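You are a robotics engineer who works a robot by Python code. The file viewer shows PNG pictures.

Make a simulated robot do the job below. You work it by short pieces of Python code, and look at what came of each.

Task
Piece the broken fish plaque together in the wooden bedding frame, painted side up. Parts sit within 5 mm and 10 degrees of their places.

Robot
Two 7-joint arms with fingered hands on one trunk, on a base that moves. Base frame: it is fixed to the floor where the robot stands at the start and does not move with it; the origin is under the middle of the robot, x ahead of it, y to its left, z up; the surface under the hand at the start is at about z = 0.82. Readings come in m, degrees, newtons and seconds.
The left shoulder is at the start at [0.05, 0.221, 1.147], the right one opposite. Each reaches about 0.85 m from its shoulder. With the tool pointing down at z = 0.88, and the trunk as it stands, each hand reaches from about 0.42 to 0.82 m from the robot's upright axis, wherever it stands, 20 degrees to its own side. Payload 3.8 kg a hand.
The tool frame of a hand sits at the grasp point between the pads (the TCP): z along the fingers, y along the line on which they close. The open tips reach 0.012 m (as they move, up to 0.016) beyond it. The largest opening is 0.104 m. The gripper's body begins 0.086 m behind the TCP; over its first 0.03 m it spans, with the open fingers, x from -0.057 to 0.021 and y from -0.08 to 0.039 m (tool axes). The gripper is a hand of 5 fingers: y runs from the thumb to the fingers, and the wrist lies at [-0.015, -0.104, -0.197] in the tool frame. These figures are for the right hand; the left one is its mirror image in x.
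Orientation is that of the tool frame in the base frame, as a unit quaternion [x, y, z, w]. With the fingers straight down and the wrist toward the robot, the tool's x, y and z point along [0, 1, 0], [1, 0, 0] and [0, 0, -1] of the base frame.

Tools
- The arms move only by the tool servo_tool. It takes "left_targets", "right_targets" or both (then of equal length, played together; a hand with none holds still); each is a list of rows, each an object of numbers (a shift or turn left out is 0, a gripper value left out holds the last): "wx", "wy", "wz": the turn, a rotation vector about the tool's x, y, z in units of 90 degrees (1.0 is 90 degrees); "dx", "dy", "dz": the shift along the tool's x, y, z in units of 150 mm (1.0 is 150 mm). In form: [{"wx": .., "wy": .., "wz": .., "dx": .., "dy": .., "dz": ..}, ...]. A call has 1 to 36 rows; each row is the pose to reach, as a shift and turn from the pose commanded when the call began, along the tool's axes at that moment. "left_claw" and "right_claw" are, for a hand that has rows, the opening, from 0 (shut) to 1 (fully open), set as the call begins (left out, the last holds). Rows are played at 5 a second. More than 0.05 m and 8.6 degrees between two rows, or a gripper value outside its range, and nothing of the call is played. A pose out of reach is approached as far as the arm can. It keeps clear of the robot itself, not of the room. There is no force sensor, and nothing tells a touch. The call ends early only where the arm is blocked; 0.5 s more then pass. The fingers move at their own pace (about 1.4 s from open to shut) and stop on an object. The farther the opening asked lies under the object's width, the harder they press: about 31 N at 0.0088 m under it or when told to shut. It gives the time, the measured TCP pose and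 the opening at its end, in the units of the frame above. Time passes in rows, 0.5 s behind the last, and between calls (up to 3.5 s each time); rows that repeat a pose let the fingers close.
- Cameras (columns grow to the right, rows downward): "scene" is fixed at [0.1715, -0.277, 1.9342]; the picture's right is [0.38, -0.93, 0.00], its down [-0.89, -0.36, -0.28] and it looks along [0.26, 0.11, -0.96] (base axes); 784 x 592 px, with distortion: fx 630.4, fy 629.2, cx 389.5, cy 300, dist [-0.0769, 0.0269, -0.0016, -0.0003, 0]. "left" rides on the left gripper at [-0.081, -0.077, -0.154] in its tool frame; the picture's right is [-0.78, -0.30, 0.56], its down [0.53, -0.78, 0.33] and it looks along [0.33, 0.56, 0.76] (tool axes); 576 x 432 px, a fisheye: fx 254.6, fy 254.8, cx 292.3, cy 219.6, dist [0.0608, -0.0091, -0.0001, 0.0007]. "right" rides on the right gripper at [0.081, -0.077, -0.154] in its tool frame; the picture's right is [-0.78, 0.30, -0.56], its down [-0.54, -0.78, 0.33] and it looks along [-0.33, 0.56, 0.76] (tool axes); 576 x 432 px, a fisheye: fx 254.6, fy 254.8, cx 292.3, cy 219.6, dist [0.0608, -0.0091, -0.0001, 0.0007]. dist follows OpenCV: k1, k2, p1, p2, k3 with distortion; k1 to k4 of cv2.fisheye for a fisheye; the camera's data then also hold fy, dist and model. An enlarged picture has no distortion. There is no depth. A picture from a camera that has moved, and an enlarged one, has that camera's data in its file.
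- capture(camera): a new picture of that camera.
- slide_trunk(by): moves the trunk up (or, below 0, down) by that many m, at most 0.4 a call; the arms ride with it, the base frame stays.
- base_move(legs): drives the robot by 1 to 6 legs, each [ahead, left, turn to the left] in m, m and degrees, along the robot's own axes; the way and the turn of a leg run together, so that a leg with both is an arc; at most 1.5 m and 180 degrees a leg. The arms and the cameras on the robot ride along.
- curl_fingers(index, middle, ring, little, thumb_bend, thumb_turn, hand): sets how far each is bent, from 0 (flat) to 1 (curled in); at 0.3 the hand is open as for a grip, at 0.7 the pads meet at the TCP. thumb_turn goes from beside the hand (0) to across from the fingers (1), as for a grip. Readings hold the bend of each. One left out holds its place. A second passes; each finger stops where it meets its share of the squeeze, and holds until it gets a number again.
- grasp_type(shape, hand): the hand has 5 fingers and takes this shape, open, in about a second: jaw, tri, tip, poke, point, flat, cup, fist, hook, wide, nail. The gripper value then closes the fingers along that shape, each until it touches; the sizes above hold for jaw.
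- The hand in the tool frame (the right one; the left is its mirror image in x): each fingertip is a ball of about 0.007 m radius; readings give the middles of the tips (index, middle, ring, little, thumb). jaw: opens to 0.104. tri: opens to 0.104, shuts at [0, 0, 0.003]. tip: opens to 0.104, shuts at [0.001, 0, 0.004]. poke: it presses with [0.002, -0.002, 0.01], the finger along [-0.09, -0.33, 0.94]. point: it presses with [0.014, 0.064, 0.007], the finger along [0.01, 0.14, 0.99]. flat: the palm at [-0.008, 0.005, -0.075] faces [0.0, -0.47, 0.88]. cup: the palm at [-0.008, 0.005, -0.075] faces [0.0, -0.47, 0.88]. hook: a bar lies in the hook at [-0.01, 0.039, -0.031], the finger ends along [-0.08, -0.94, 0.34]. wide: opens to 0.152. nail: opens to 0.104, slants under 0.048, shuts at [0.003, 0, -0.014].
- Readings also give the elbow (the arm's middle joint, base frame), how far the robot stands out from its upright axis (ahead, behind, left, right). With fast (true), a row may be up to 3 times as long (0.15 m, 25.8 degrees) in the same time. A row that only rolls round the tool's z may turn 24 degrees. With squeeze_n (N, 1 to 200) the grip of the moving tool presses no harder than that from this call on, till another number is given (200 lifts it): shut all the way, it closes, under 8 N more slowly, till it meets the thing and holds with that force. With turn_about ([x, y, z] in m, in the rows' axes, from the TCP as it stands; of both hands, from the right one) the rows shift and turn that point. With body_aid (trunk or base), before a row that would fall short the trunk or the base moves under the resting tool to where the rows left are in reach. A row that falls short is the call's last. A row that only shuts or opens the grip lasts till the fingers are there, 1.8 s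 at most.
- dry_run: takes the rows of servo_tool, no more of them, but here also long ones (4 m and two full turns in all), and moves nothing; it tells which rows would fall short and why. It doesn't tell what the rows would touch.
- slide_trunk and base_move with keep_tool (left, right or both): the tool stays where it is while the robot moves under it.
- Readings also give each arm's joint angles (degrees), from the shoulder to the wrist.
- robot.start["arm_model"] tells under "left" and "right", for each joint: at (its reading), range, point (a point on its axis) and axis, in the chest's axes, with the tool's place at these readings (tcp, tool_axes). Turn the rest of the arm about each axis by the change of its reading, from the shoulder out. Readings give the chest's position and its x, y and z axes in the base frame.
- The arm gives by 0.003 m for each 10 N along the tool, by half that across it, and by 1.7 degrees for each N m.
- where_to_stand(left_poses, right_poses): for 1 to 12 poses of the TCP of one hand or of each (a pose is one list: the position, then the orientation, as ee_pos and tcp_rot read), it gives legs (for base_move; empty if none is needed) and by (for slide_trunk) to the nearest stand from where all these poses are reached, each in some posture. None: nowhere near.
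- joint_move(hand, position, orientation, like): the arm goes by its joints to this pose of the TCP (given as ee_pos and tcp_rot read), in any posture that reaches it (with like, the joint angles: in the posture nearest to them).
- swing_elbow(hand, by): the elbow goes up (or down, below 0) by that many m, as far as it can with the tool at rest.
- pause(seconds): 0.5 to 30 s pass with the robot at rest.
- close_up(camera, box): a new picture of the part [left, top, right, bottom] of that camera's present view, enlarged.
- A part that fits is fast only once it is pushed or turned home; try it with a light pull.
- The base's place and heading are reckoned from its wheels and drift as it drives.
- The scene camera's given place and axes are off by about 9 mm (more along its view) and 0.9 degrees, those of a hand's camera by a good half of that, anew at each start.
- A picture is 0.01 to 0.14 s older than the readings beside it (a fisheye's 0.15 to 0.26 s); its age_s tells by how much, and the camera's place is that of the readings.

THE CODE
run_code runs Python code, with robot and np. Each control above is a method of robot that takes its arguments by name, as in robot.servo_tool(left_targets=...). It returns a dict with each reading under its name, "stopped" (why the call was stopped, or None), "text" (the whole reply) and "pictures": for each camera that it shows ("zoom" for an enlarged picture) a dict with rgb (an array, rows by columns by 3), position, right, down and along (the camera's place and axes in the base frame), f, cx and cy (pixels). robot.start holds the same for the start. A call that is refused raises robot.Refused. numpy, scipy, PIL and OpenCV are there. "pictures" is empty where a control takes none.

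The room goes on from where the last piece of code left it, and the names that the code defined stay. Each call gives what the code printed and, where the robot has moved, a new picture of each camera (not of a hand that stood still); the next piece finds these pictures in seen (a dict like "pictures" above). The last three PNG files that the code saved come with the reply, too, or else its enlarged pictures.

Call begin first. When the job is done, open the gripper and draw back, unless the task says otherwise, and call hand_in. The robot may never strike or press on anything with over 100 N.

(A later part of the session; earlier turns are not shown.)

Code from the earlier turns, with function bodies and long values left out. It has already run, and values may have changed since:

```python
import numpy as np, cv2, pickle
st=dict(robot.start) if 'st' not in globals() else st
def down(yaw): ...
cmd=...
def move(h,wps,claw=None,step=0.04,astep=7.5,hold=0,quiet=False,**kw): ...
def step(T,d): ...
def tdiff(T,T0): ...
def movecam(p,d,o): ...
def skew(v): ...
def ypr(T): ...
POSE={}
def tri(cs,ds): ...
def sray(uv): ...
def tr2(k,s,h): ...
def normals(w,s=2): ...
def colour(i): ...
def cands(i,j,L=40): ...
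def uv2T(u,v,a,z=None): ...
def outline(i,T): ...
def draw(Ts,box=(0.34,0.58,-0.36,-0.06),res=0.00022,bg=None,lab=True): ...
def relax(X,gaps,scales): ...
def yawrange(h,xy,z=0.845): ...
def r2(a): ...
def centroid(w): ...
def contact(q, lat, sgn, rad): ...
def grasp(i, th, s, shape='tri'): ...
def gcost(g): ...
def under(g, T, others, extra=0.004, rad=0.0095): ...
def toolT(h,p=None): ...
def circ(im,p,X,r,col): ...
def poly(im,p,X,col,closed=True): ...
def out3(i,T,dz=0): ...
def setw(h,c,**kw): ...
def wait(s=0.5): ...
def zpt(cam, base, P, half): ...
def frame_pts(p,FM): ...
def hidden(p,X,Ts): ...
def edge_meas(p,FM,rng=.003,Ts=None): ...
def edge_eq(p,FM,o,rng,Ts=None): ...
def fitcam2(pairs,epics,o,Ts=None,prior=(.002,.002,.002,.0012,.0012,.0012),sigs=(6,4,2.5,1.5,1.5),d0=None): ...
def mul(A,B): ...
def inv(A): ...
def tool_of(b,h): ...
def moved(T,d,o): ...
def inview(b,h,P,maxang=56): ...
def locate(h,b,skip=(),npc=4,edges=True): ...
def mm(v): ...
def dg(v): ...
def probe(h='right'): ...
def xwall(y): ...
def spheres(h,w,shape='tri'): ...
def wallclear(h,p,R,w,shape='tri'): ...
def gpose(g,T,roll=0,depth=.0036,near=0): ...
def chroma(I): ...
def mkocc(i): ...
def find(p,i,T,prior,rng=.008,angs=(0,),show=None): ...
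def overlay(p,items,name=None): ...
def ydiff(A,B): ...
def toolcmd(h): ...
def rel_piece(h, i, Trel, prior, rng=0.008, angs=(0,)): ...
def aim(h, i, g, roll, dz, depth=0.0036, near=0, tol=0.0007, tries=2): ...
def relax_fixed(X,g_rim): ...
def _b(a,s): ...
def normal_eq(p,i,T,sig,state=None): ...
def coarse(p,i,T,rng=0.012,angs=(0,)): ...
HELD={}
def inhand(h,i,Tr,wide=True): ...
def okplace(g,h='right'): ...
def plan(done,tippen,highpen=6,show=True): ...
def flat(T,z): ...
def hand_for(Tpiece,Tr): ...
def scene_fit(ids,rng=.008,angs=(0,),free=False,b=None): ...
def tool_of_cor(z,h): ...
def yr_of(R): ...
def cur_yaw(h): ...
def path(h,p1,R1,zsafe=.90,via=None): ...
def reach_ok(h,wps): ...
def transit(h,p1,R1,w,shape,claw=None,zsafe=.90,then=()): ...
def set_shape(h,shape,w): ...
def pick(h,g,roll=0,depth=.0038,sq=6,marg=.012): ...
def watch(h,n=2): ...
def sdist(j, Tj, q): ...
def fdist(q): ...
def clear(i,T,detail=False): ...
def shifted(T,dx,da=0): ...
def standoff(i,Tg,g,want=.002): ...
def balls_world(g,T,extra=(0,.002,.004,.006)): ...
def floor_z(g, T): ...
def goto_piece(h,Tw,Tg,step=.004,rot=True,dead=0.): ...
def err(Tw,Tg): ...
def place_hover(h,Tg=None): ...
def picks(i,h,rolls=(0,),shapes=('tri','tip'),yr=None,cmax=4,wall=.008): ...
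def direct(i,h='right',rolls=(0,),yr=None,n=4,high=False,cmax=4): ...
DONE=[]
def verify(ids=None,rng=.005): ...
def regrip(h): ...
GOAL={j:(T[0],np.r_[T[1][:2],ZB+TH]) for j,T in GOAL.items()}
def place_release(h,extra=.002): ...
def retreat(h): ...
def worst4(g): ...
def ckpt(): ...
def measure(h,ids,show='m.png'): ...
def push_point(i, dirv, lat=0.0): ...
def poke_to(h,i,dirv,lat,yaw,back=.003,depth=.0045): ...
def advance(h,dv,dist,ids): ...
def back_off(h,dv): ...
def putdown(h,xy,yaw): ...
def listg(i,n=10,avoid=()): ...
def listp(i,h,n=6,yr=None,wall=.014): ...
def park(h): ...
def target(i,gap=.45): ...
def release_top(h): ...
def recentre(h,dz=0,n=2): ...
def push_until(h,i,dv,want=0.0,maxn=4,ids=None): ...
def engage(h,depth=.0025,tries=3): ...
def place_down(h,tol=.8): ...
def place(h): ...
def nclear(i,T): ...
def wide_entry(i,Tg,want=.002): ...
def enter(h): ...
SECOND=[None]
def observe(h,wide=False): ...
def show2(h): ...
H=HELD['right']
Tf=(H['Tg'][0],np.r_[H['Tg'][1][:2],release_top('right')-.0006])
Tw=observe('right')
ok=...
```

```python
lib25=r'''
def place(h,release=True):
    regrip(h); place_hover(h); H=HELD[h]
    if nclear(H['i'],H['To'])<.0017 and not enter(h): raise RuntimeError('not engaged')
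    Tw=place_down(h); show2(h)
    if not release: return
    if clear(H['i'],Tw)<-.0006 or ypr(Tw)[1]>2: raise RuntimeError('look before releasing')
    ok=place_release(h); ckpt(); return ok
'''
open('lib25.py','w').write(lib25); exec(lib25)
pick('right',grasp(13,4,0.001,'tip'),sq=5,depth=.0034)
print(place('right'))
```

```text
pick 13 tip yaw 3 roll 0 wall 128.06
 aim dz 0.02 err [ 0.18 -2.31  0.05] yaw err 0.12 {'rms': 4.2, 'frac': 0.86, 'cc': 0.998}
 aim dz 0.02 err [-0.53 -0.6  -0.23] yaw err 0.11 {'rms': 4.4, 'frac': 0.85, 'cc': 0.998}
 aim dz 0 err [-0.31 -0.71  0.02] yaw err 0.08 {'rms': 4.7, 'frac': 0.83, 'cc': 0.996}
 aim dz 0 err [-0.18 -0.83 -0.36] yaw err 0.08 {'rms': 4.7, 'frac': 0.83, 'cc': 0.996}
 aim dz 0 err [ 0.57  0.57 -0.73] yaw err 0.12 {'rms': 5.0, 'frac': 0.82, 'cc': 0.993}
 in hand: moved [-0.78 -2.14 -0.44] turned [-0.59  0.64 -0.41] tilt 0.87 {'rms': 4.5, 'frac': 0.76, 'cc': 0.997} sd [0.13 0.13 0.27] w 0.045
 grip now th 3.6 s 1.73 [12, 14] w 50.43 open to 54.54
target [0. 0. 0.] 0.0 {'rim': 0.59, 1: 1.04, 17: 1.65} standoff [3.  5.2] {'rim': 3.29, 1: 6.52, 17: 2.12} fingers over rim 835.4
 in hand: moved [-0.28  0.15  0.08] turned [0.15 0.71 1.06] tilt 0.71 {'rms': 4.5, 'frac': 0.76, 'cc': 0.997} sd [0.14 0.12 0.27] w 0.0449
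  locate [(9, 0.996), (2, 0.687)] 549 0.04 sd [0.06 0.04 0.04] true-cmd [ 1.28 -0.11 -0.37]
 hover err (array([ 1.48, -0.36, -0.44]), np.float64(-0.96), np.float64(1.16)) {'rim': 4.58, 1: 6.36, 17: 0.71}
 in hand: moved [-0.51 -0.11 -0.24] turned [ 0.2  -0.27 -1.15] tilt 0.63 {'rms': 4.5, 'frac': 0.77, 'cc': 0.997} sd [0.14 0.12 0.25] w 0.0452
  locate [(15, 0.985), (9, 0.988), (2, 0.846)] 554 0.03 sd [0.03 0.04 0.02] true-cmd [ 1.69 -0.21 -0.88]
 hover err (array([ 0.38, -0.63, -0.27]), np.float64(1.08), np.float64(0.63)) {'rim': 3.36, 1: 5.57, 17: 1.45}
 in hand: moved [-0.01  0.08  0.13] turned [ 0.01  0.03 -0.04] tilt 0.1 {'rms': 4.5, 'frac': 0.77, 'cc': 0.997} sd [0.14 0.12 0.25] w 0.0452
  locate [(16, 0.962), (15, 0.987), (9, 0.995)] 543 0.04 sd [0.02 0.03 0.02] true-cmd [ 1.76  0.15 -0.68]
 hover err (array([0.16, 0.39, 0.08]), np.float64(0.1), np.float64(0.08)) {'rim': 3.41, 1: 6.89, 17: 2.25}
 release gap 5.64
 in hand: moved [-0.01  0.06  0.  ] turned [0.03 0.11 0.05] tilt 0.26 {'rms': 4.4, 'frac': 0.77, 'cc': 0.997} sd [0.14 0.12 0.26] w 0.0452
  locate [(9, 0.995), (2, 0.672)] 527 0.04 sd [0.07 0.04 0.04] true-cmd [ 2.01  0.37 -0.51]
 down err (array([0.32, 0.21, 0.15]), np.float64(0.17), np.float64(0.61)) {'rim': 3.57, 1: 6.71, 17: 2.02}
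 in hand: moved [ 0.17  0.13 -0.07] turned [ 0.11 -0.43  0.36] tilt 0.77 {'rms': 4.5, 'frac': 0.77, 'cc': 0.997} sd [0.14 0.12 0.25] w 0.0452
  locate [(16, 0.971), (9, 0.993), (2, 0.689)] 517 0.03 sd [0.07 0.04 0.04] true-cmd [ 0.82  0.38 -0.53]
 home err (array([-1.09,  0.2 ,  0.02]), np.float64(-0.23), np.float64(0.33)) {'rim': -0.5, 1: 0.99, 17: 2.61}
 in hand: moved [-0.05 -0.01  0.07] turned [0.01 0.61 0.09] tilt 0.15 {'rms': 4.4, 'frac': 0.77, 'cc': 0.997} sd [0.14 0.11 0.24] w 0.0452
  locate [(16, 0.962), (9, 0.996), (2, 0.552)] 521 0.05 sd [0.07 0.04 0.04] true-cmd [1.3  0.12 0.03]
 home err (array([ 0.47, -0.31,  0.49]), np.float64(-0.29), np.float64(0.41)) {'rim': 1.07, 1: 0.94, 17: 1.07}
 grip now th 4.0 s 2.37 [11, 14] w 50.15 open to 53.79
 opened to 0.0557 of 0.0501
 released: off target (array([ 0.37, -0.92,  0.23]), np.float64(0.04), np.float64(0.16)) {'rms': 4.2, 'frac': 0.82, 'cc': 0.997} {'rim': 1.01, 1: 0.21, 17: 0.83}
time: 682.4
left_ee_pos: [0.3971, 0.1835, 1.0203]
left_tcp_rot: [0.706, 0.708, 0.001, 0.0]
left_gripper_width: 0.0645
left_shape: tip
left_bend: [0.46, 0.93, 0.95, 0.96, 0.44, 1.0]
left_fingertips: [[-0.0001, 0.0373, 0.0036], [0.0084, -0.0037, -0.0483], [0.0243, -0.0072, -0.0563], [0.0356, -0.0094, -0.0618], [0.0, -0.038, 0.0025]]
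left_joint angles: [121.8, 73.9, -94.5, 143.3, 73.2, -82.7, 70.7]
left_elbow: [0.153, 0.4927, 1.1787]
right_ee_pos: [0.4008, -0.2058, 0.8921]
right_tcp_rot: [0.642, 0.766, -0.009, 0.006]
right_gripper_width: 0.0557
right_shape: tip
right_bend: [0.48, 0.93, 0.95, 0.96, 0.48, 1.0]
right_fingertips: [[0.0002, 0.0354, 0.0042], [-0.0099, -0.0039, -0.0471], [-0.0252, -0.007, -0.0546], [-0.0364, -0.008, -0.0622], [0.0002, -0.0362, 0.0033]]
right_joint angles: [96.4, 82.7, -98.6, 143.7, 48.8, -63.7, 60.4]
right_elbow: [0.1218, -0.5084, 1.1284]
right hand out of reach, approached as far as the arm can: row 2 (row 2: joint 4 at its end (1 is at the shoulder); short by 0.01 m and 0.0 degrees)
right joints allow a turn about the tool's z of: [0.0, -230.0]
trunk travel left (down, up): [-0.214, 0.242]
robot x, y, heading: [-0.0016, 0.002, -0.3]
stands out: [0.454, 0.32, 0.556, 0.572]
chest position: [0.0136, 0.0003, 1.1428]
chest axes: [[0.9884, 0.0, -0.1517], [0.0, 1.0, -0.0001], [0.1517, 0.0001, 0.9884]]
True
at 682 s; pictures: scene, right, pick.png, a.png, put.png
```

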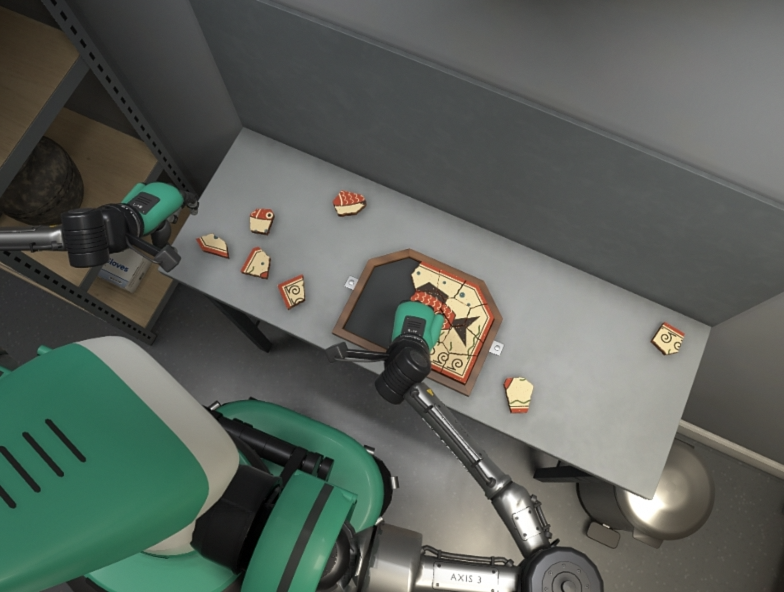

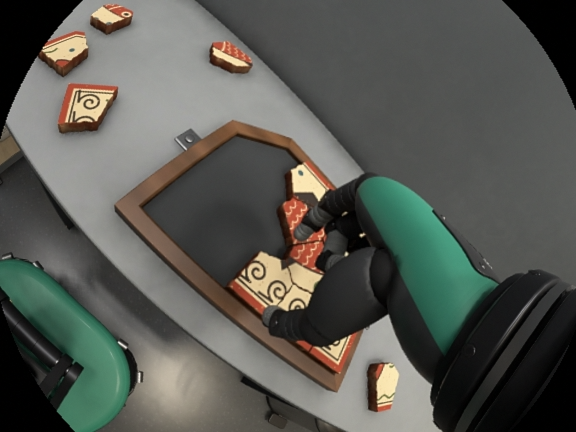

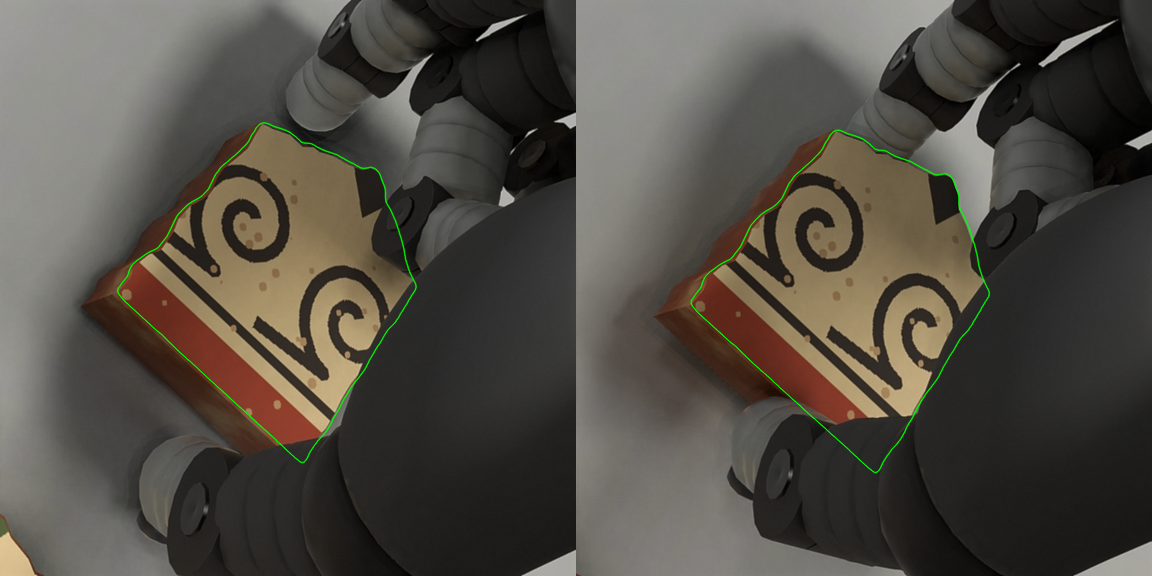

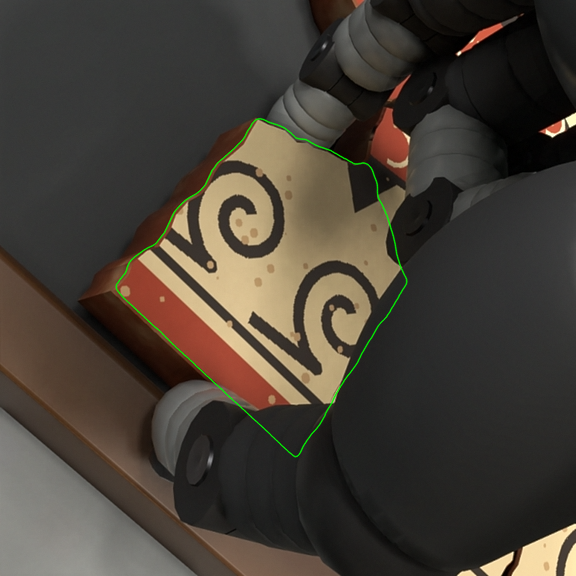

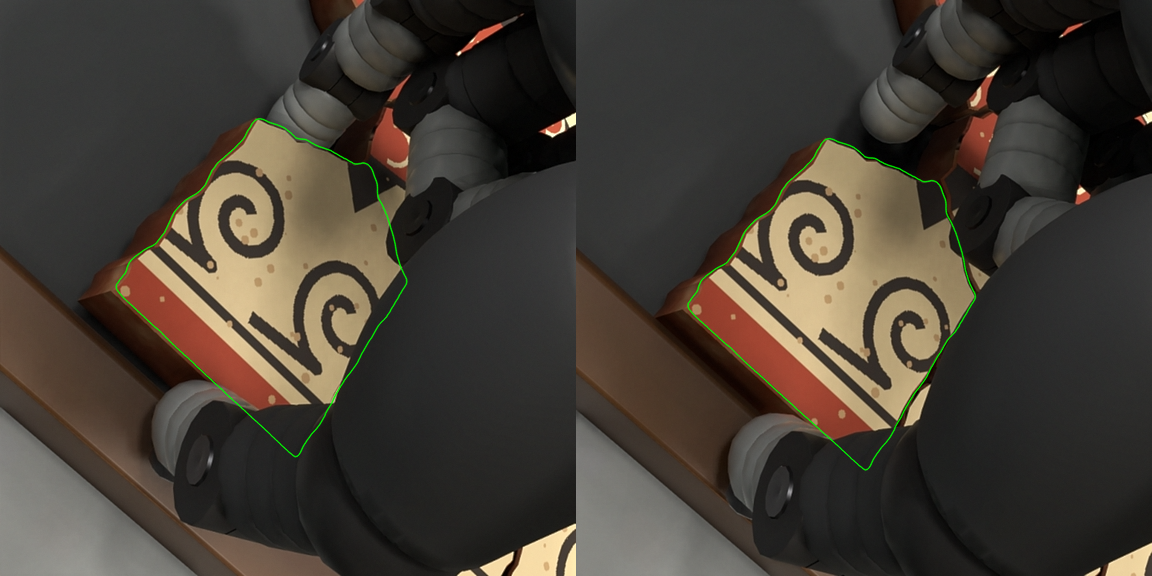

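```python
move('right',(np.array([0.43,-0.25,0.90]),down(10)))
park('right'); r=move('right',cmd['right']); _=verify([13,1,17])
listp(12,'right',8)
def can(h,g,roll,T=None):
    p,R,yaw=gpose(g,T or POSE[g['i']],roll,near=25 if h=='right' else -25)
    return reach_ok(h,path(h,p+[0,0,.02],R)+[(p,R)])[0]
for g_,roll,yaw,cl in sorted(picks(12,'right',(0,-10,10,-20,20),cmax=1.3,wall=.012),key=lambda r:r[0]['c'])[:40:3]:
    print(g_['shape'],g_['th'],g_['s'],round(g_['c'],1),roll,round(yaw),round(cl*1e3),can('right',g_,roll))
```

```text
right at [ 0.4299 -0.2478  0.8993] err mm [-0.1  2.2 -0.7] deg [ 0.1  -0.24  0.14] w 0.0557 t 683.3
right at [ 0.4008 -0.5167  0.9973] err mm [ 0.8  3.3 -2.7] deg [ 0.24 -0.24 -0.16] w 0.0557 t 686.2
  scene 13 moved [-0.16 -0.2 ] -0.07 off goal [ 0.21 -1.12] -0.02 0.999 0.98
  scene 1 moved [-0.01 -0.06] 0.12 off goal [ 0.11 -0.29] -0.15 0.999 0.94
  scene 17 moved [ 0.05 -0.03] -0.05 off goal [ 0.1  -0.16] 0.72 0.998 0.98
   right 12 tip th 80 s 3 c 0.8 [-4, 1] w4 15 w 47 roll -10 yaw 80 wall 17 hit [9, 13]
   right 12 tip th 268 s 2 c 1.2 [-5, 10] w4 15 w 46 roll 25 yaw -92 wall 26 hit [9, 13]
   right 12 tip th 60 s 5 c 2.0 [12, 3] w4 20 w 50 roll -15 yaw 60 wall 17 hit [9, 13, 15]
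   right 12 tip th 32 s -1 c 2.1 [1, -1] w4 28 w 58 roll -30 yaw 32 wall 15 hit [13, 15]
   right 12 tip th 304 s 3 c 2.6 [1, -3] w4 29 w 60 roll 10 yaw -56 wall 19 hit [2, 9, 13]
   right 12 tip th 320 s -5 c 2.7 [3, -12] w4 25 w 55 roll 10 yaw -40 wall 15 hit [2, 9]
tip 80 0.003 0.8 -10 80 17 False
tip 84 0.0 1.0 -10 84 16 False
tip 84 0.001 1.1 -10 84 17 False
tip 80 0.004 1.2 -10 80 18 False
tip 88 0.0 1.2 -10 88 16 False
tip 84 -0.002 1.3 -10 84 14 False
at 686 s; pictures: scene, right, 2590_zoom.png, 2591_zoom.png, 2592_zoom.png
```

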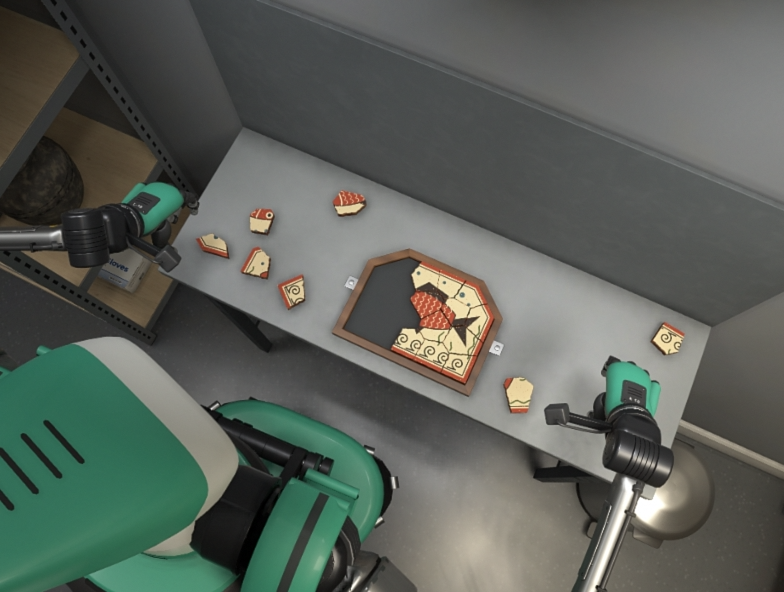

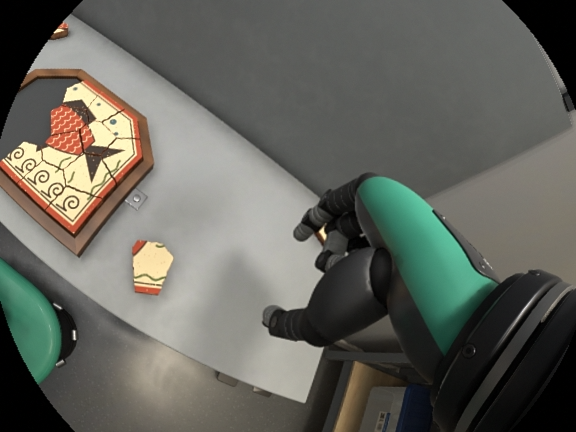

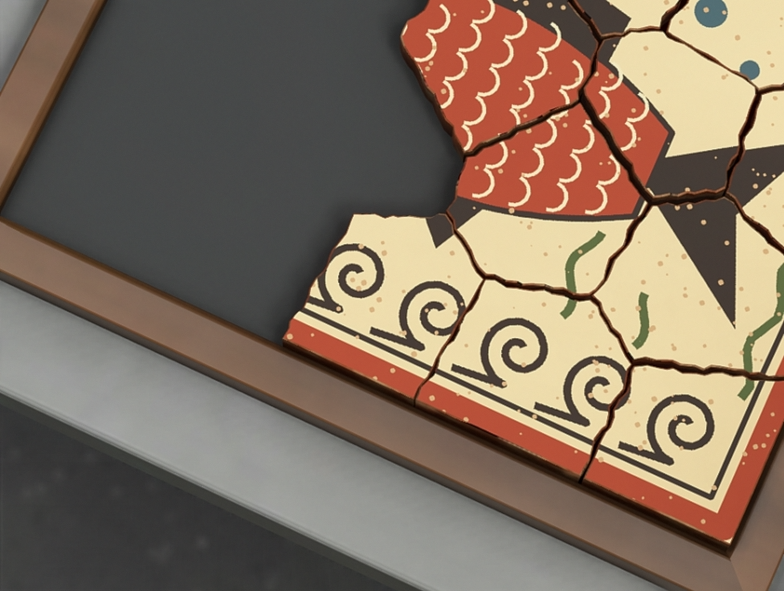

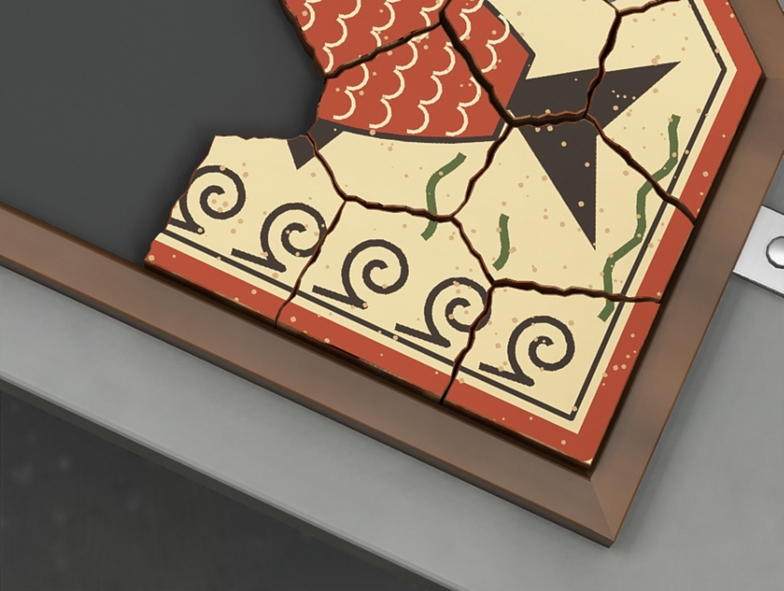

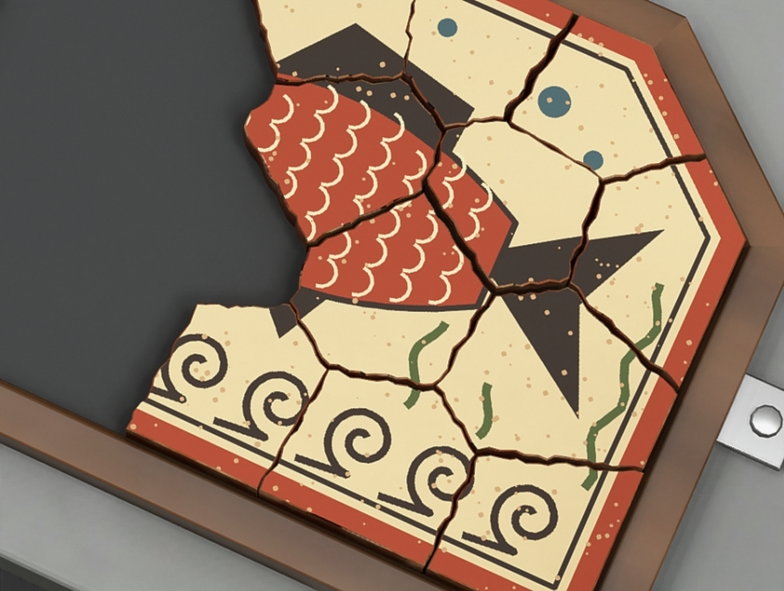

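```python
for th,s_ in ((260,-.003),(264,0),(268,.002),(340,.001),(344,-.001),(336,.003)):
    g_=grasp(12,th,s_,'tip'); row=[]
    for roll in (-10,0,10,20,25):
        p_,R_,yaw=gpose(g_,POSE[12],roll,near=25); cl=wallclear('right',p_,R_.as_matrix(),g_['w']+.012,'tip')
        row.append((roll,round(cl*1e3),can('right',g_,roll) if cl>.006 else None))
    print(th,s_,g_['ang'],round(worst4(g_)),round(yaw),row)
```

```text
260 -0.003 [-1, 4] 14 -100 [(-10, -82, None), (0, -55, None), (10, -26, None), (20, 5, None), (25, 21, True)]
264 0 [16, 7] 11 -96 [(-10, -80, None), (0, -53, None), (10, -24, None), (20, 7, True), (25, 23, True)]
268 0.002 [-5, 10] 15 -92 [(-10, -77, None), (0, -50, None), (10, -20, None), (20, 10, True), (25, 26, True)]
340 0.001 [10, 3] 8 -20 [(-10, 4, None), (0, 6, None), (10, 8, True), (20, 9, False), (25, 10, False)]
344 -0.001 [4, 3] 20 -16 [(-10, 4, None), (0, 6, None), (10, 7, True), (20, 9, False), (25, 9, False)]
336 0.003 [12, 6] 15 -24 [(-10, 3, None), (0, 6, None), (10, 8, True), (20, 10, True), (25, 11, False)]
at 686 s; pictures: scene
```

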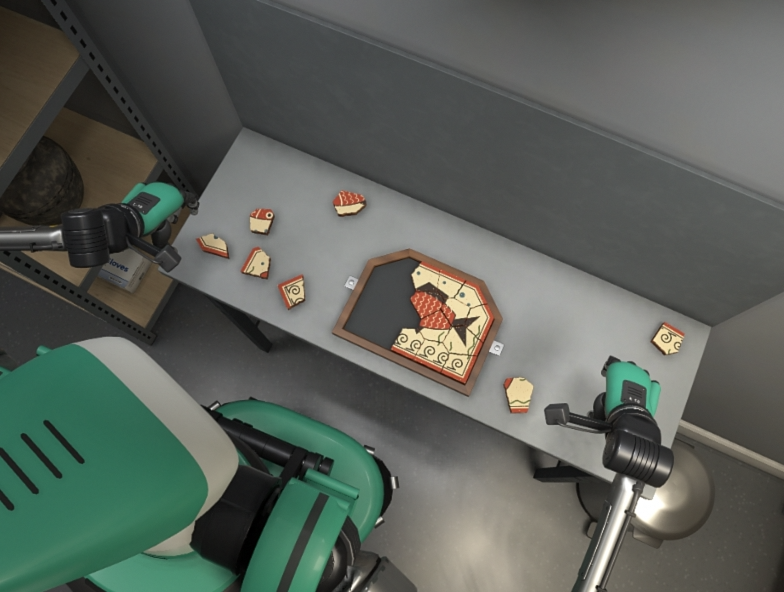

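```python
pick('right',grasp(12,260,-0.003,'tip'),roll=25,sq=6,depth=.0045); print(st['right_elbow'])
putdown('right',[0.455,-0.135],150); park('right')
```

```text
pick 12 tip yaw -100 roll 25 wall 20.51
 aim dz 0.02 err [-2.25  2.19 -2.61] yaw err 0.12 {'rms': 8.1, 'frac': 0.77, 'cc': 0.99}
 aim dz 0.02 err [-0.26  0.81 -0.99] yaw err 0.18 {'rms': 7.9, 'frac': 0.76, 'cc': 0.992}
 aim dz 0 err [-0.41  0.96 -1.67] yaw err 0.14 {'rms': 9.5, 'frac': 0.73, 'cc': 0.984}
 aim dz 0 err [ 0.29  0.08 -0.01] yaw err 0.14 {'rms': 9.9, 'frac': 0.76, 'cc': 0.985}
 in hand: moved [ 0.17 -1.25 -0.62] turned [ 0.11 -0.28 -0.11] tilt 0.29 {'rms': 8.8, 'frac': 0.71, 'cc': 0.991} sd [0.04 0.21 0.49] w 0.0424
[0.1882, -0.4796, 1.1124]
 grip now th -100.1 s -2.87 [0, 2] w 46.93 open to 49.4
 in hand: moved [-0.18  0.48  0.68] turned [ 0.31 -1.17  0.08] tilt 1.21 {'rms': 3.0, 'frac': 0.81, 'cc': 0.998} sd [0.05 0.06 0.17] w 0.0422
  locate [(13, 0.998), (9, 0.998), (2, 0.996)] 261 0.05 sd [0.01 0.02 0.06] true-cmd [ 0.63 -0.26 -2.25]
 grip now th -100.2 s -2.91 [-1, 2] w 46.93 open to 48.49
  seen 12 moved [0.83 1.11] 0.37 off goal [56.17 27.49] -37.49 0.998
at 715 s; pictures: scene, pick.png, m.png
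```

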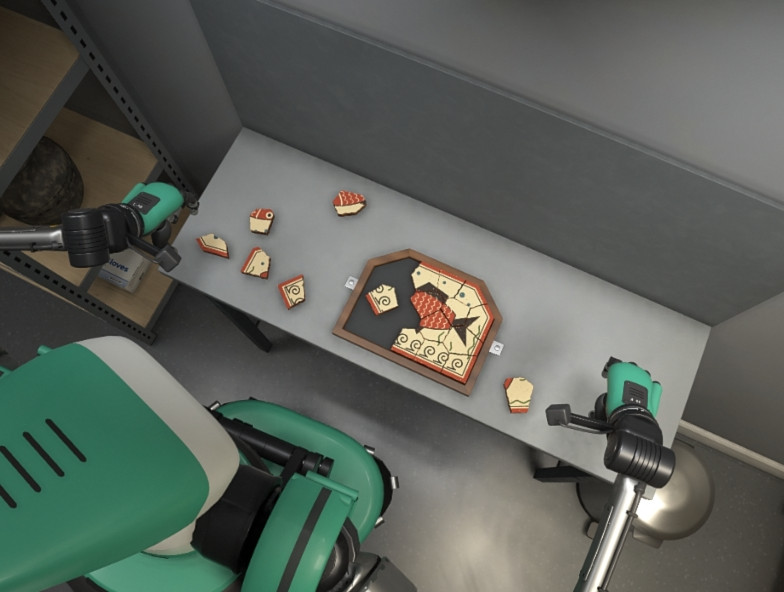

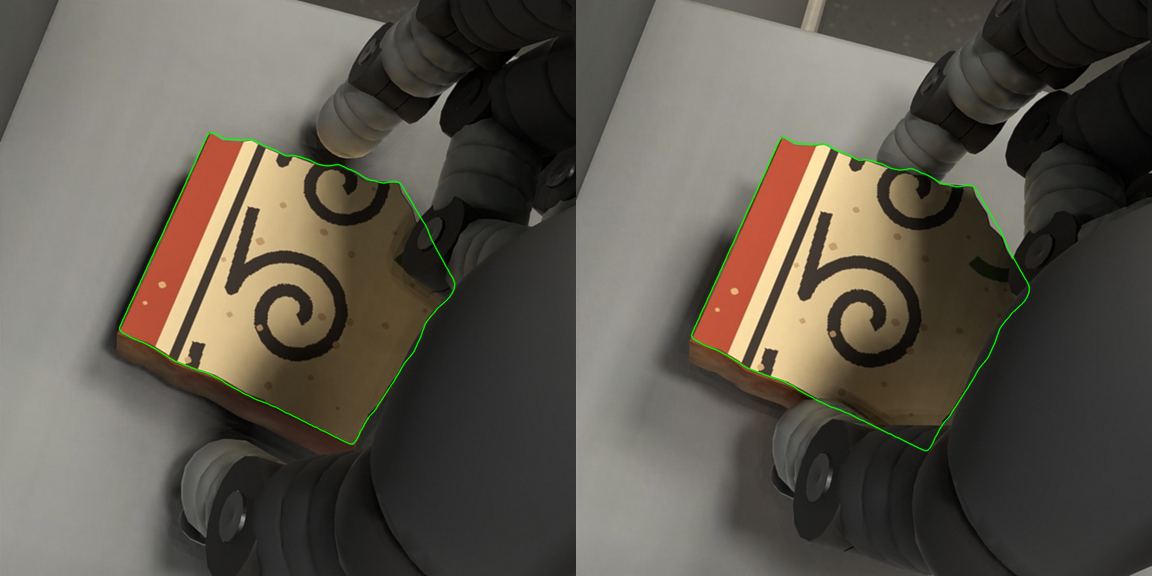

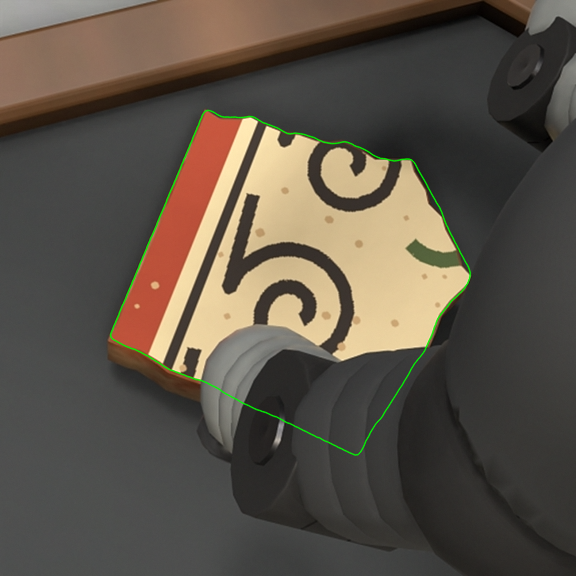

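```python
gg=grasp(12,160,0.0,'tip'); print(fdist(balls_world(gg,POSE[12],(.008,))).min())
pick('left',gg,sq=5,depth=.0034,marg=.01)
print(place('left'))
```

```text
0.013941369231451005
pick 12 tip yaw -50 roll 0 wall 146.77
 aim dz 0.02 err [-1.12  1.95  0.35] yaw err 0.17 {'rms': 3.3, 'frac': 0.86, 'cc': 0.998}
 aim dz 0.02 err [ 0.97 -0.61  0.1 ] yaw err 0.16 {'rms': 3.2, 'frac': 0.87, 'cc': 0.998}
 aim dz 0 err [ 0.72 -2.01  0.94] yaw err 0.17 {'rms': 4.1, 'frac': 0.81, 'cc': 0.99}
 aim dz 0 err [-0.38 -1.07 -0.41] yaw err 0.16 {'rms': 4.3, 'frac': 0.8, 'cc': 0.985}
 aim dz 0 err [0.31 0.06 0.33] yaw err 0.16 {'rms': 3.8, 'frac': 0.82, 'cc': 0.993}
 in hand: moved [ 0.1  -1.97  0.2 ] turned [-0.01  0.7   0.21] tilt 0.7 {'rms': 4.2, 'frac': 0.81, 'cc': 0.989} sd [0.21 0.03 0.31] w 0.0446
 grip now th 160.2 s -0.13 [1, -10] w 49.39 open to 53.29
target [0. 0. 0.] 0.0 {'rim': 0.53, 13: 1.87} standoff [1.5 0. ] {'rim': 2.03, 13: 2.04} fingers over rim 835.4
 in hand: moved [ 0.06 -0.01  0.12] turned [-0.06  0.33  0.  ] tilt 0.33 {'rms': 3.8, 'frac': 0.82, 'cc': 0.989} sd [0.17 0.1  0.29] w 0.0445
  locate [(13, 0.997), (17, 0.997), (4, 0.993)] 302 0.03 sd [0.04 0.02 0.08] true-cmd [-1.99 -0.57 -0.28]
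 hover err (array([-1.99, -0.52, -0.41]), np.float64(0.17), np.float64(0.37)) {'rim': 0.02, 13: 1.21}
 in hand: moved [-0.   -0.01 -0.01] turned [ 0.01  0.02 -0.  ] tilt 0.22 {'rms': 3.8, 'frac': 0.82, 'cc': 0.989} sd [0.15 0.09 0.27] w 0.0445
  locate [(13, 0.998), (17, 0.996), (4, 0.995)] 319 0.02 sd [0.04 0.02 0.08] true-cmd [-0.89 -1.31 -1.18]
 hover err (array([ 1.11, -0.73, -0.89]), np.float64(-0.38), np.float64(0.13)) {'rim': 3.21, 13: 1.54}
 release gap 4.79
 in hand: moved [-0.01 -0.01 -0.02] turned [ 0.03 -0.03  0.02] tilt 0.11 {'rms': 3.8, 'frac': 0.82, 'cc': 0.989} sd [0.16 0.1  0.29] w 0.0445
  locate [(13, 0.998), (17, 0.995), (4, 0.993)] 343 0.05 sd [0.04 0.02 0.08] true-cmd [-0.2   0.43 -0.3 ]
 down err (array([0.65, 1.74, 0.91]), np.float64(0.14), np.float64(0.22)) {'rim': 2.53, 13: 3.77}
 in hand: moved [0.01 0.   0.01] turned [-0.01 -0.    0.01] tilt 0.12 {'rms': 3.9, 'frac': 0.82, 'cc': 0.989} sd [0.16 0.09 0.28] w 0.0445
  locate [(13, 0.998), (17, 0.997), (4, 0.995)] 288 0.06 sd [0.04 0.02 0.08] true-cmd [-1.06 -0.52 -0.04]
 home err (array([-0.86, -0.95,  0.24]), np.float64(0.14), np.float64(0.36)) {'rim': -0.31, 13: 0.76}
 in hand: moved [-0.   -0.01 -0.01] turned [ 0.01  0.02 -0.  ] tilt 0.26 {'rms': 3.8, 'frac': 0.82, 'cc': 0.989} sd [0.15 0.09 0.27] w 0.0445
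  locate [(13, 0.998), (17, 0.996), (4, 0.98)] 323 0.06 sd [0.05 0.02 0.08] true-cmd [-0.74  0.24  0.4 ]
 home err (array([0.31, 0.74, 0.45]), np.float64(0.14), np.float64(0.23)) {'rim': 0.76, 13: 2.62}
 in hand: moved [0. 0. 0.] turned [-0.    0.01 -0.  ] tilt 0.28 {'rms': 3.8, 'frac': 0.82, 'cc': 0.989} sd [0.15 0.09 0.27] w 0.0445
  locate [(13, 0.998), (17, 0.992), (4, 0.992)] 327 0.05 sd [0.04 0.02 0.08] true-cmd [-1.18  0.21  0.17]
 home err (array([-0.43, -0.01, -0.23]), np.float64(-0.38), np.float64(0.37)) {'rim': 0.14, 13: 1.87}
 grip now th 160.2 s -0.2 [1, -7] w 49.38 open to 53.32
 opened to 0.0572 of 0.0494
 released: off target (array([-0.04,  1.59, -0.04]), np.float64(-0.94), np.float64(0.19)) {'rms': 3.6, 'frac': 0.83, 'cc': 0.993} {'rim': 0.27, 13: 3.6}
True
at 744 s; pictures: scene, left, pick.png, a.png, put.png
```

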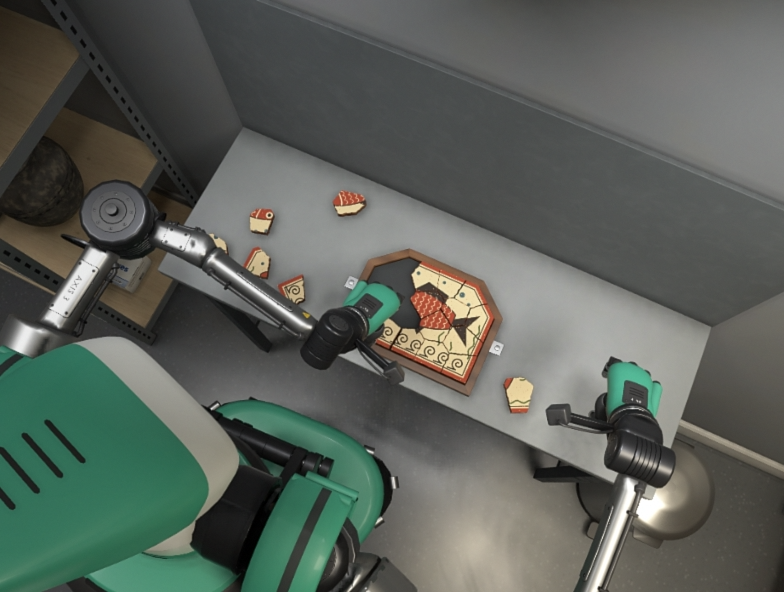

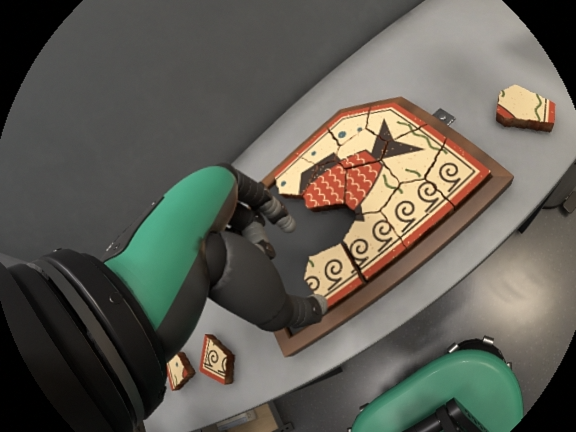

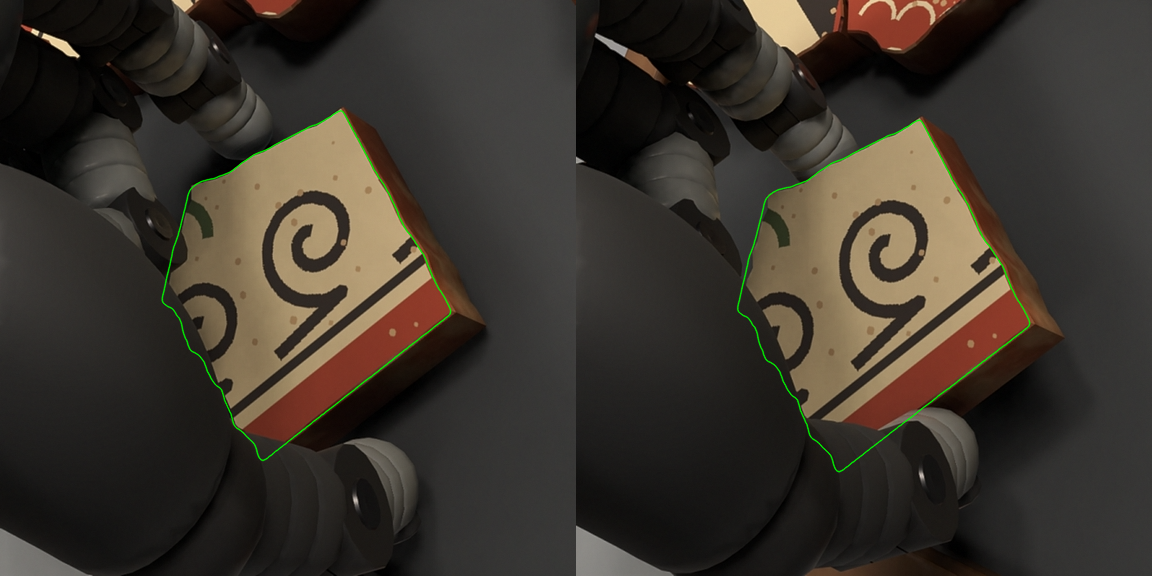

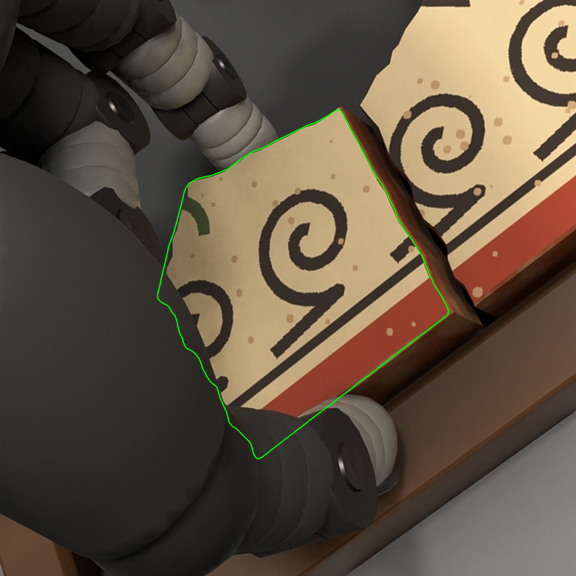

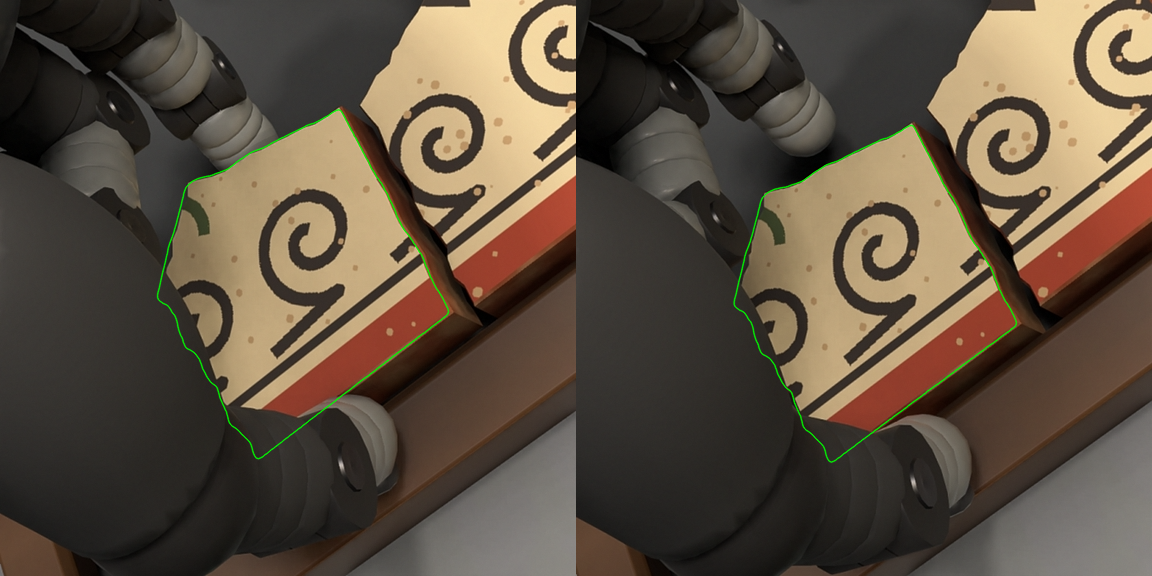

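```python
lib26=r'''
def advance(h,dv,dist,ids):
    old=POSE[ids[0]]; move(h,(cmd[h][0]+np.r_[dv,0]*dist,cmd[h][1]),quiet=True,step=.0008,hold=1); Tt=measure(h,ids)
    if POSE[ids[0]] is old: raise RuntimeError('pushed shard not seen')
    return Tt
def nudge(h,i,dirv,lat,yaw,want=0.,ids=None):
    dv=poke_to(h,i,dirv,lat,yaw); advance(h,dv,.003,ids or [i])
    for k in range(6):
        rem=(GOAL[i][1]-POSE[i][1])[:2]@dv+want
        if rem<.0004: break
        advance(h,dv,min(max(rem*.8,.0008),.0016),ids or [i])
    back_off(h,dv); ckpt()
'''
open('lib26.py','w').write(lib26); exec(lib26)
nudge('left',12,[-0.06,-1],0.0,-10,want=.0005)
opts=direct(9,'left',n=4)
```

```text
push 12 normal off by -11.7
 tips [[-0.0018, -0.0001, 0.0032], [0.0088, -0.0026, -0.0474], [0.0253, -0.0069, -0.0556], [0.0375, -0.009, -0.0626], [-0.0064, -0.0025, -0.0412]]
  seen 12 moved [0.   0.08] 0.04 off goal [-0.04  1.67] -0.89 0.998 {'rim': 0.28, 13: 3.69}
 true-cmd [-0.74 -0.26 -0.44]
  seen 12 moved [-0.01 -0.03] 0.01 off goal [-0.05  1.64] -0.88 0.997 {'rim': 0.28, 13: 3.66}
  seen 12 moved [-0.03 -1.07] -0.22 off goal [-0.08  0.57] -1.1 0.997 {'rim': 0.25, 13: 2.52}
  seen 12 moved [0.11 0.  ] -0.02 off goal [0.03 0.57] -1.13 0.997 {'rim': 0.35, 13: 2.52}
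  seen 12 moved [-0.27 -0.42] 0.16 off goal [-0.24  0.15] -0.97 0.997 {'rim': 0.15, 13: 2.14}
  seen 12 moved [ 0.42 -0.9 ] -0.74 off goal [ 0.17 -0.75] -1.71 0.997 {'rim': 0.37, 13: 1.03}
   9 tip th 308 s -1 c 0.7 [-5, -9] w 43 roll 0 pick -52 place -12 wall 203 hit [15]
   9 tri th 308 s 4 c 1.1 [-3, -8, -10] w 45 roll 0 pick -52 place -12 wall 199 hit [15]
   9 tri th 288 s 8 c 3.4 [4, 14, -2] w 49 roll 0 pick -72 place -32 wall 198 hit [15]
   9 tip th 284 s 5 c 3.3 [17, -9] w 50 roll 0 pick -76 place -36 wall 202 hit [15]
at 758 s; pictures: scene, left, m.png
```

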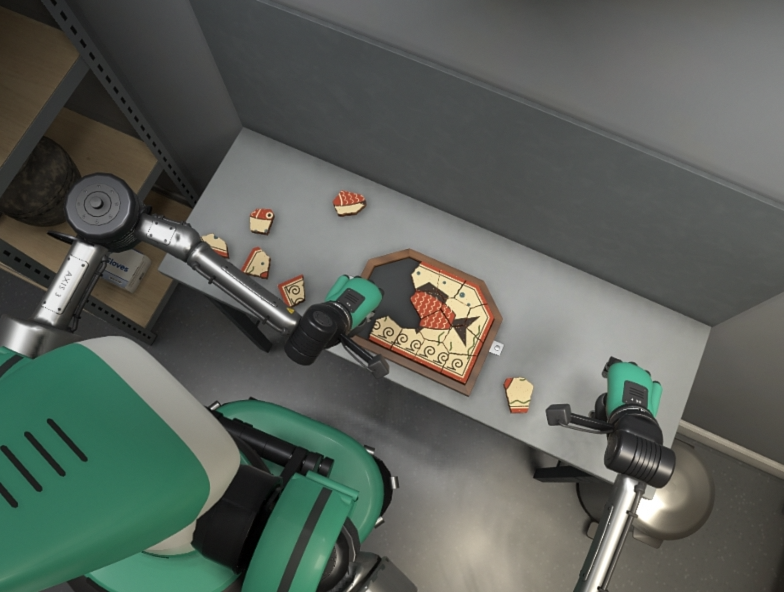

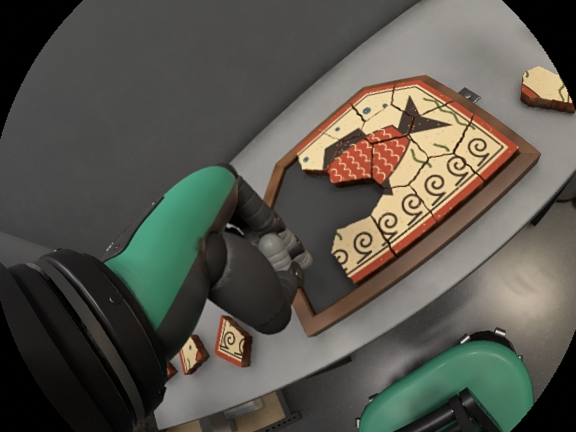

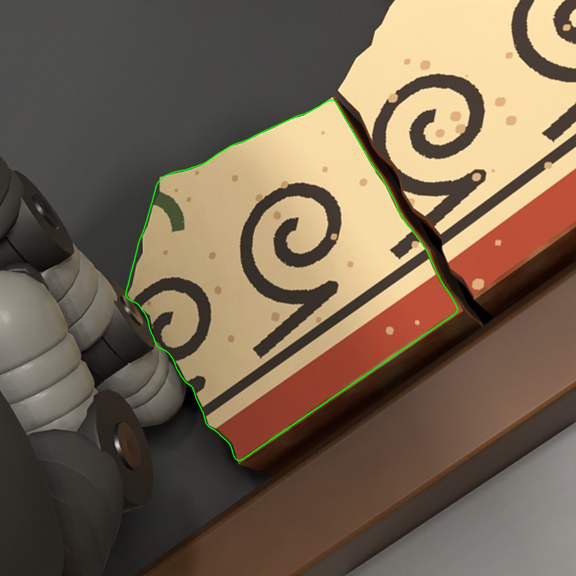

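```python
pick('left',grasp(9,308,0.004,'tri'),sq=6,depth=.0034)
print(place('left'))
```

```text
pick 9 tri yaw -52 roll 0 wall 198.85
 aim dz 0.02 err [-2.49  2.49 -0.55] yaw err -0.1 {'rms': 4.3, 'frac': 0.82, 'cc': 0.998}
 aim dz 0.02 err [-0.17  0.44  0.01] yaw err -0.08 {'rms': 3.6, 'frac': 0.85, 'cc': 0.998}
 aim dz 0 err [-0.22  0.93 -0.01] yaw err -0.1 {'rms': 4.2, 'frac': 0.84, 'cc': 0.998}
 aim dz 0 err [ 0.6  -1.01 -0.22] yaw err -0.11 {'rms': 3.7, 'frac': 0.84, 'cc': 0.998}
 aim dz 0 err [ 0.42 -0.12  0.4 ] yaw err -0.09 {'rms': 4.0, 'frac': 0.84, 'cc': 0.998}
 in hand: moved [-0.39 -2.62  0.29] turned [ 0.46 -0.24 -1.47] tilt 0.52 {'rms': 4.4, 'frac': 0.8, 'cc': 0.998} sd [0.15 0.03 0.23] w 0.0398
 grip now th -53.5 s 4.4 [-1, -5, -9] w 44.97 open to 50.7
target [ 0.01 -0.03  0.  ] 0.0 {'rim': 0.5, 12: 1.39} standoff [ 0.87 -0.5 ] {'rim': 0.97, 12: 0.9} fingers over rim 835.4
 in hand: moved [ 0.18 -0.49  0.15] turned [-0.46  1.52  0.27] tilt 1.59 {'rms': 3.0, 'frac': 0.87, 'cc': 0.998} sd [0.09 0.05 0.16] w 0.04
  locate [(12, 0.997), (13, 0.998), (4, 0.994)] 289 0.04 sd [0.04 0.02 0.07] true-cmd [-0.81  0.72  0.65]
 hover err (array([-1.25,  1.02,  0.51]), np.float64(-0.26), np.float64(1.63)) {'rim': 0.04, 12: 1.94}
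 in hand: moved [-0.04 -0.03 -0.04] turned [-0.    0.02 -0.  ] tilt 0.24 {'rms': 3.0, 'frac': 0.88, 'cc': 0.998} sd [0.09 0.05 0.16] w 0.04
  locate [(12, 0.997), (13, 0.997), (4, 0.989)] 297 0.04 sd [0.04 0.02 0.07] true-cmd [-0.09  0.5  -0.04]
 hover err (array([ 0.69, -0.28, -0.64]), np.float64(0.23), np.float64(0.3)) {'rim': 1.11, 12: 0.38}
 in hand: moved [0.01 0.01 0.02] turned [-0.    0.02 -0.01] tilt 0.08 {'rms': 3.0, 'frac': 0.88, 'cc': 0.998} sd [0.09 0.05 0.16] w 0.04
  locate [(12, 0.997), (13, 0.998), (4, 0.974)] 293 0.04 sd [0.04 0.02 0.07] true-cmd [-0.63  0.84 -0.07]
 hover err (array([-0.55,  0.36, -0.07]), np.float64(-0.27), np.float64(0.34)) {'rim': 0.7, 12: 1.34}
 entry [0.71 0.71] {'rim': -0.23, 12: 2.09}
 in hand: moved [-0. -0. -0.] turned [0.   0.02 0.  ] tilt 0.25 {'rms': 3.0, 'frac': 0.88, 'cc': 0.998} sd [0.09 0.04 0.16] w 0.04
  locate [(12, 0.997), (13, 0.998), (4, 0.992)] 292 0.04 sd [0.04 0.02 0.07] true-cmd [-1.2   0.42 -0.81]
 entry err (array([-0.55, -0.44, -0.7 ]), np.float64(0.28), np.float64(0.38)) {'rim': 0.13, 12: 1.61}
 in hand: moved [-0.06 -0.03 -0.05] turned [-0.38 -0.34 -0.7 ] tilt 0.57 {'rms': 3.0, 'frac': 0.87, 'cc': 0.998} sd [0.09 0.05 0.16] w 0.04
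  locate [(12, 0.998), (13, 0.998), (4, 0.995)] 290 0.04 sd [0.04 0.02 0.07] true-cmd [-0.36  0.9  -0.53]
 engage err (array([0.78, 0.43, 0.33]), np.float64(0.48), np.float64(0.73)) {'rim': -0.91, 12: 2.14} bottom below neighbours by 2.33 3.06
 in hand: moved [0.01 0.   0.01] turned [0.   0.01 0.  ] tilt 0.21 {'rms': 3.0, 'frac': 0.88, 'cc': 0.998} sd [0.09 0.05 0.16] w 0.04
  locate [(12, 0.993), (13, 0.997), (4, 0.992)] 225 0.03 sd [0.04 0.02 0.08] true-cmd [-1.05  0.78 -0.42]
 back err (array([-0.69, -0.11,  0.06]), np.float64(-0.08), np.float64(0.32)) {'rim': 0.72, 12: 0.82}
 release gap 4.8
 in hand: moved [0.26 0.06 0.35] turned [0.26 1.49 0.97] tilt 1.44 {'rms': 3.0, 'frac': 0.87, 'cc': 0.998} sd [0.09 0.05 0.16] w 0.0391
  locate [(12, 0.997), (13, 0.998), (4, 0.995)] 208 0.04 sd [0.04 0.02 0.08] true-cmd [-1.61  1.18 -0.29]
 down err (array([-0.44,  0.64, -0.21]), np.float64(-1.02), np.float64(1.58)) {'rim': 0.19, 12: 1.77}
 in hand: moved [ 0.13 -0.03 -0.  ] turned [0.01 0.06 0.3 ] tilt 0.1 {'rms': 3.0, 'frac': 0.87, 'cc': 0.998} sd [0.09 0.04 0.16] w 0.0391
  locate [(12, 0.997), (13, 0.998), (4, 0.992)] 227 0.05 sd [0.04 0.02 0.08] true-cmd [-1.13  0.46 -0.56]
 home err (array([ 0.49, -0.55, -0.24]), np.float64(-0.36), np.float64(0.13)) {'rim': 0.94, 12: 0.95}
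 grip now th -52.6 s 3.78 [-3, -8, -9] w 44.76 open to 51.17
 opened to 0.0532 of 0.0448
 released: off target (array([1.64, 0.43, 0.2 ]), np.float64(-0.12), np.float64(0.05)) {'rms': 3.0, 'frac': 0.9, 'cc': 0.999} {'rim': 0.05, 12: 1.66}
True
at 789 s; pictures: scene, left, pick.png, a.png, put.png
```

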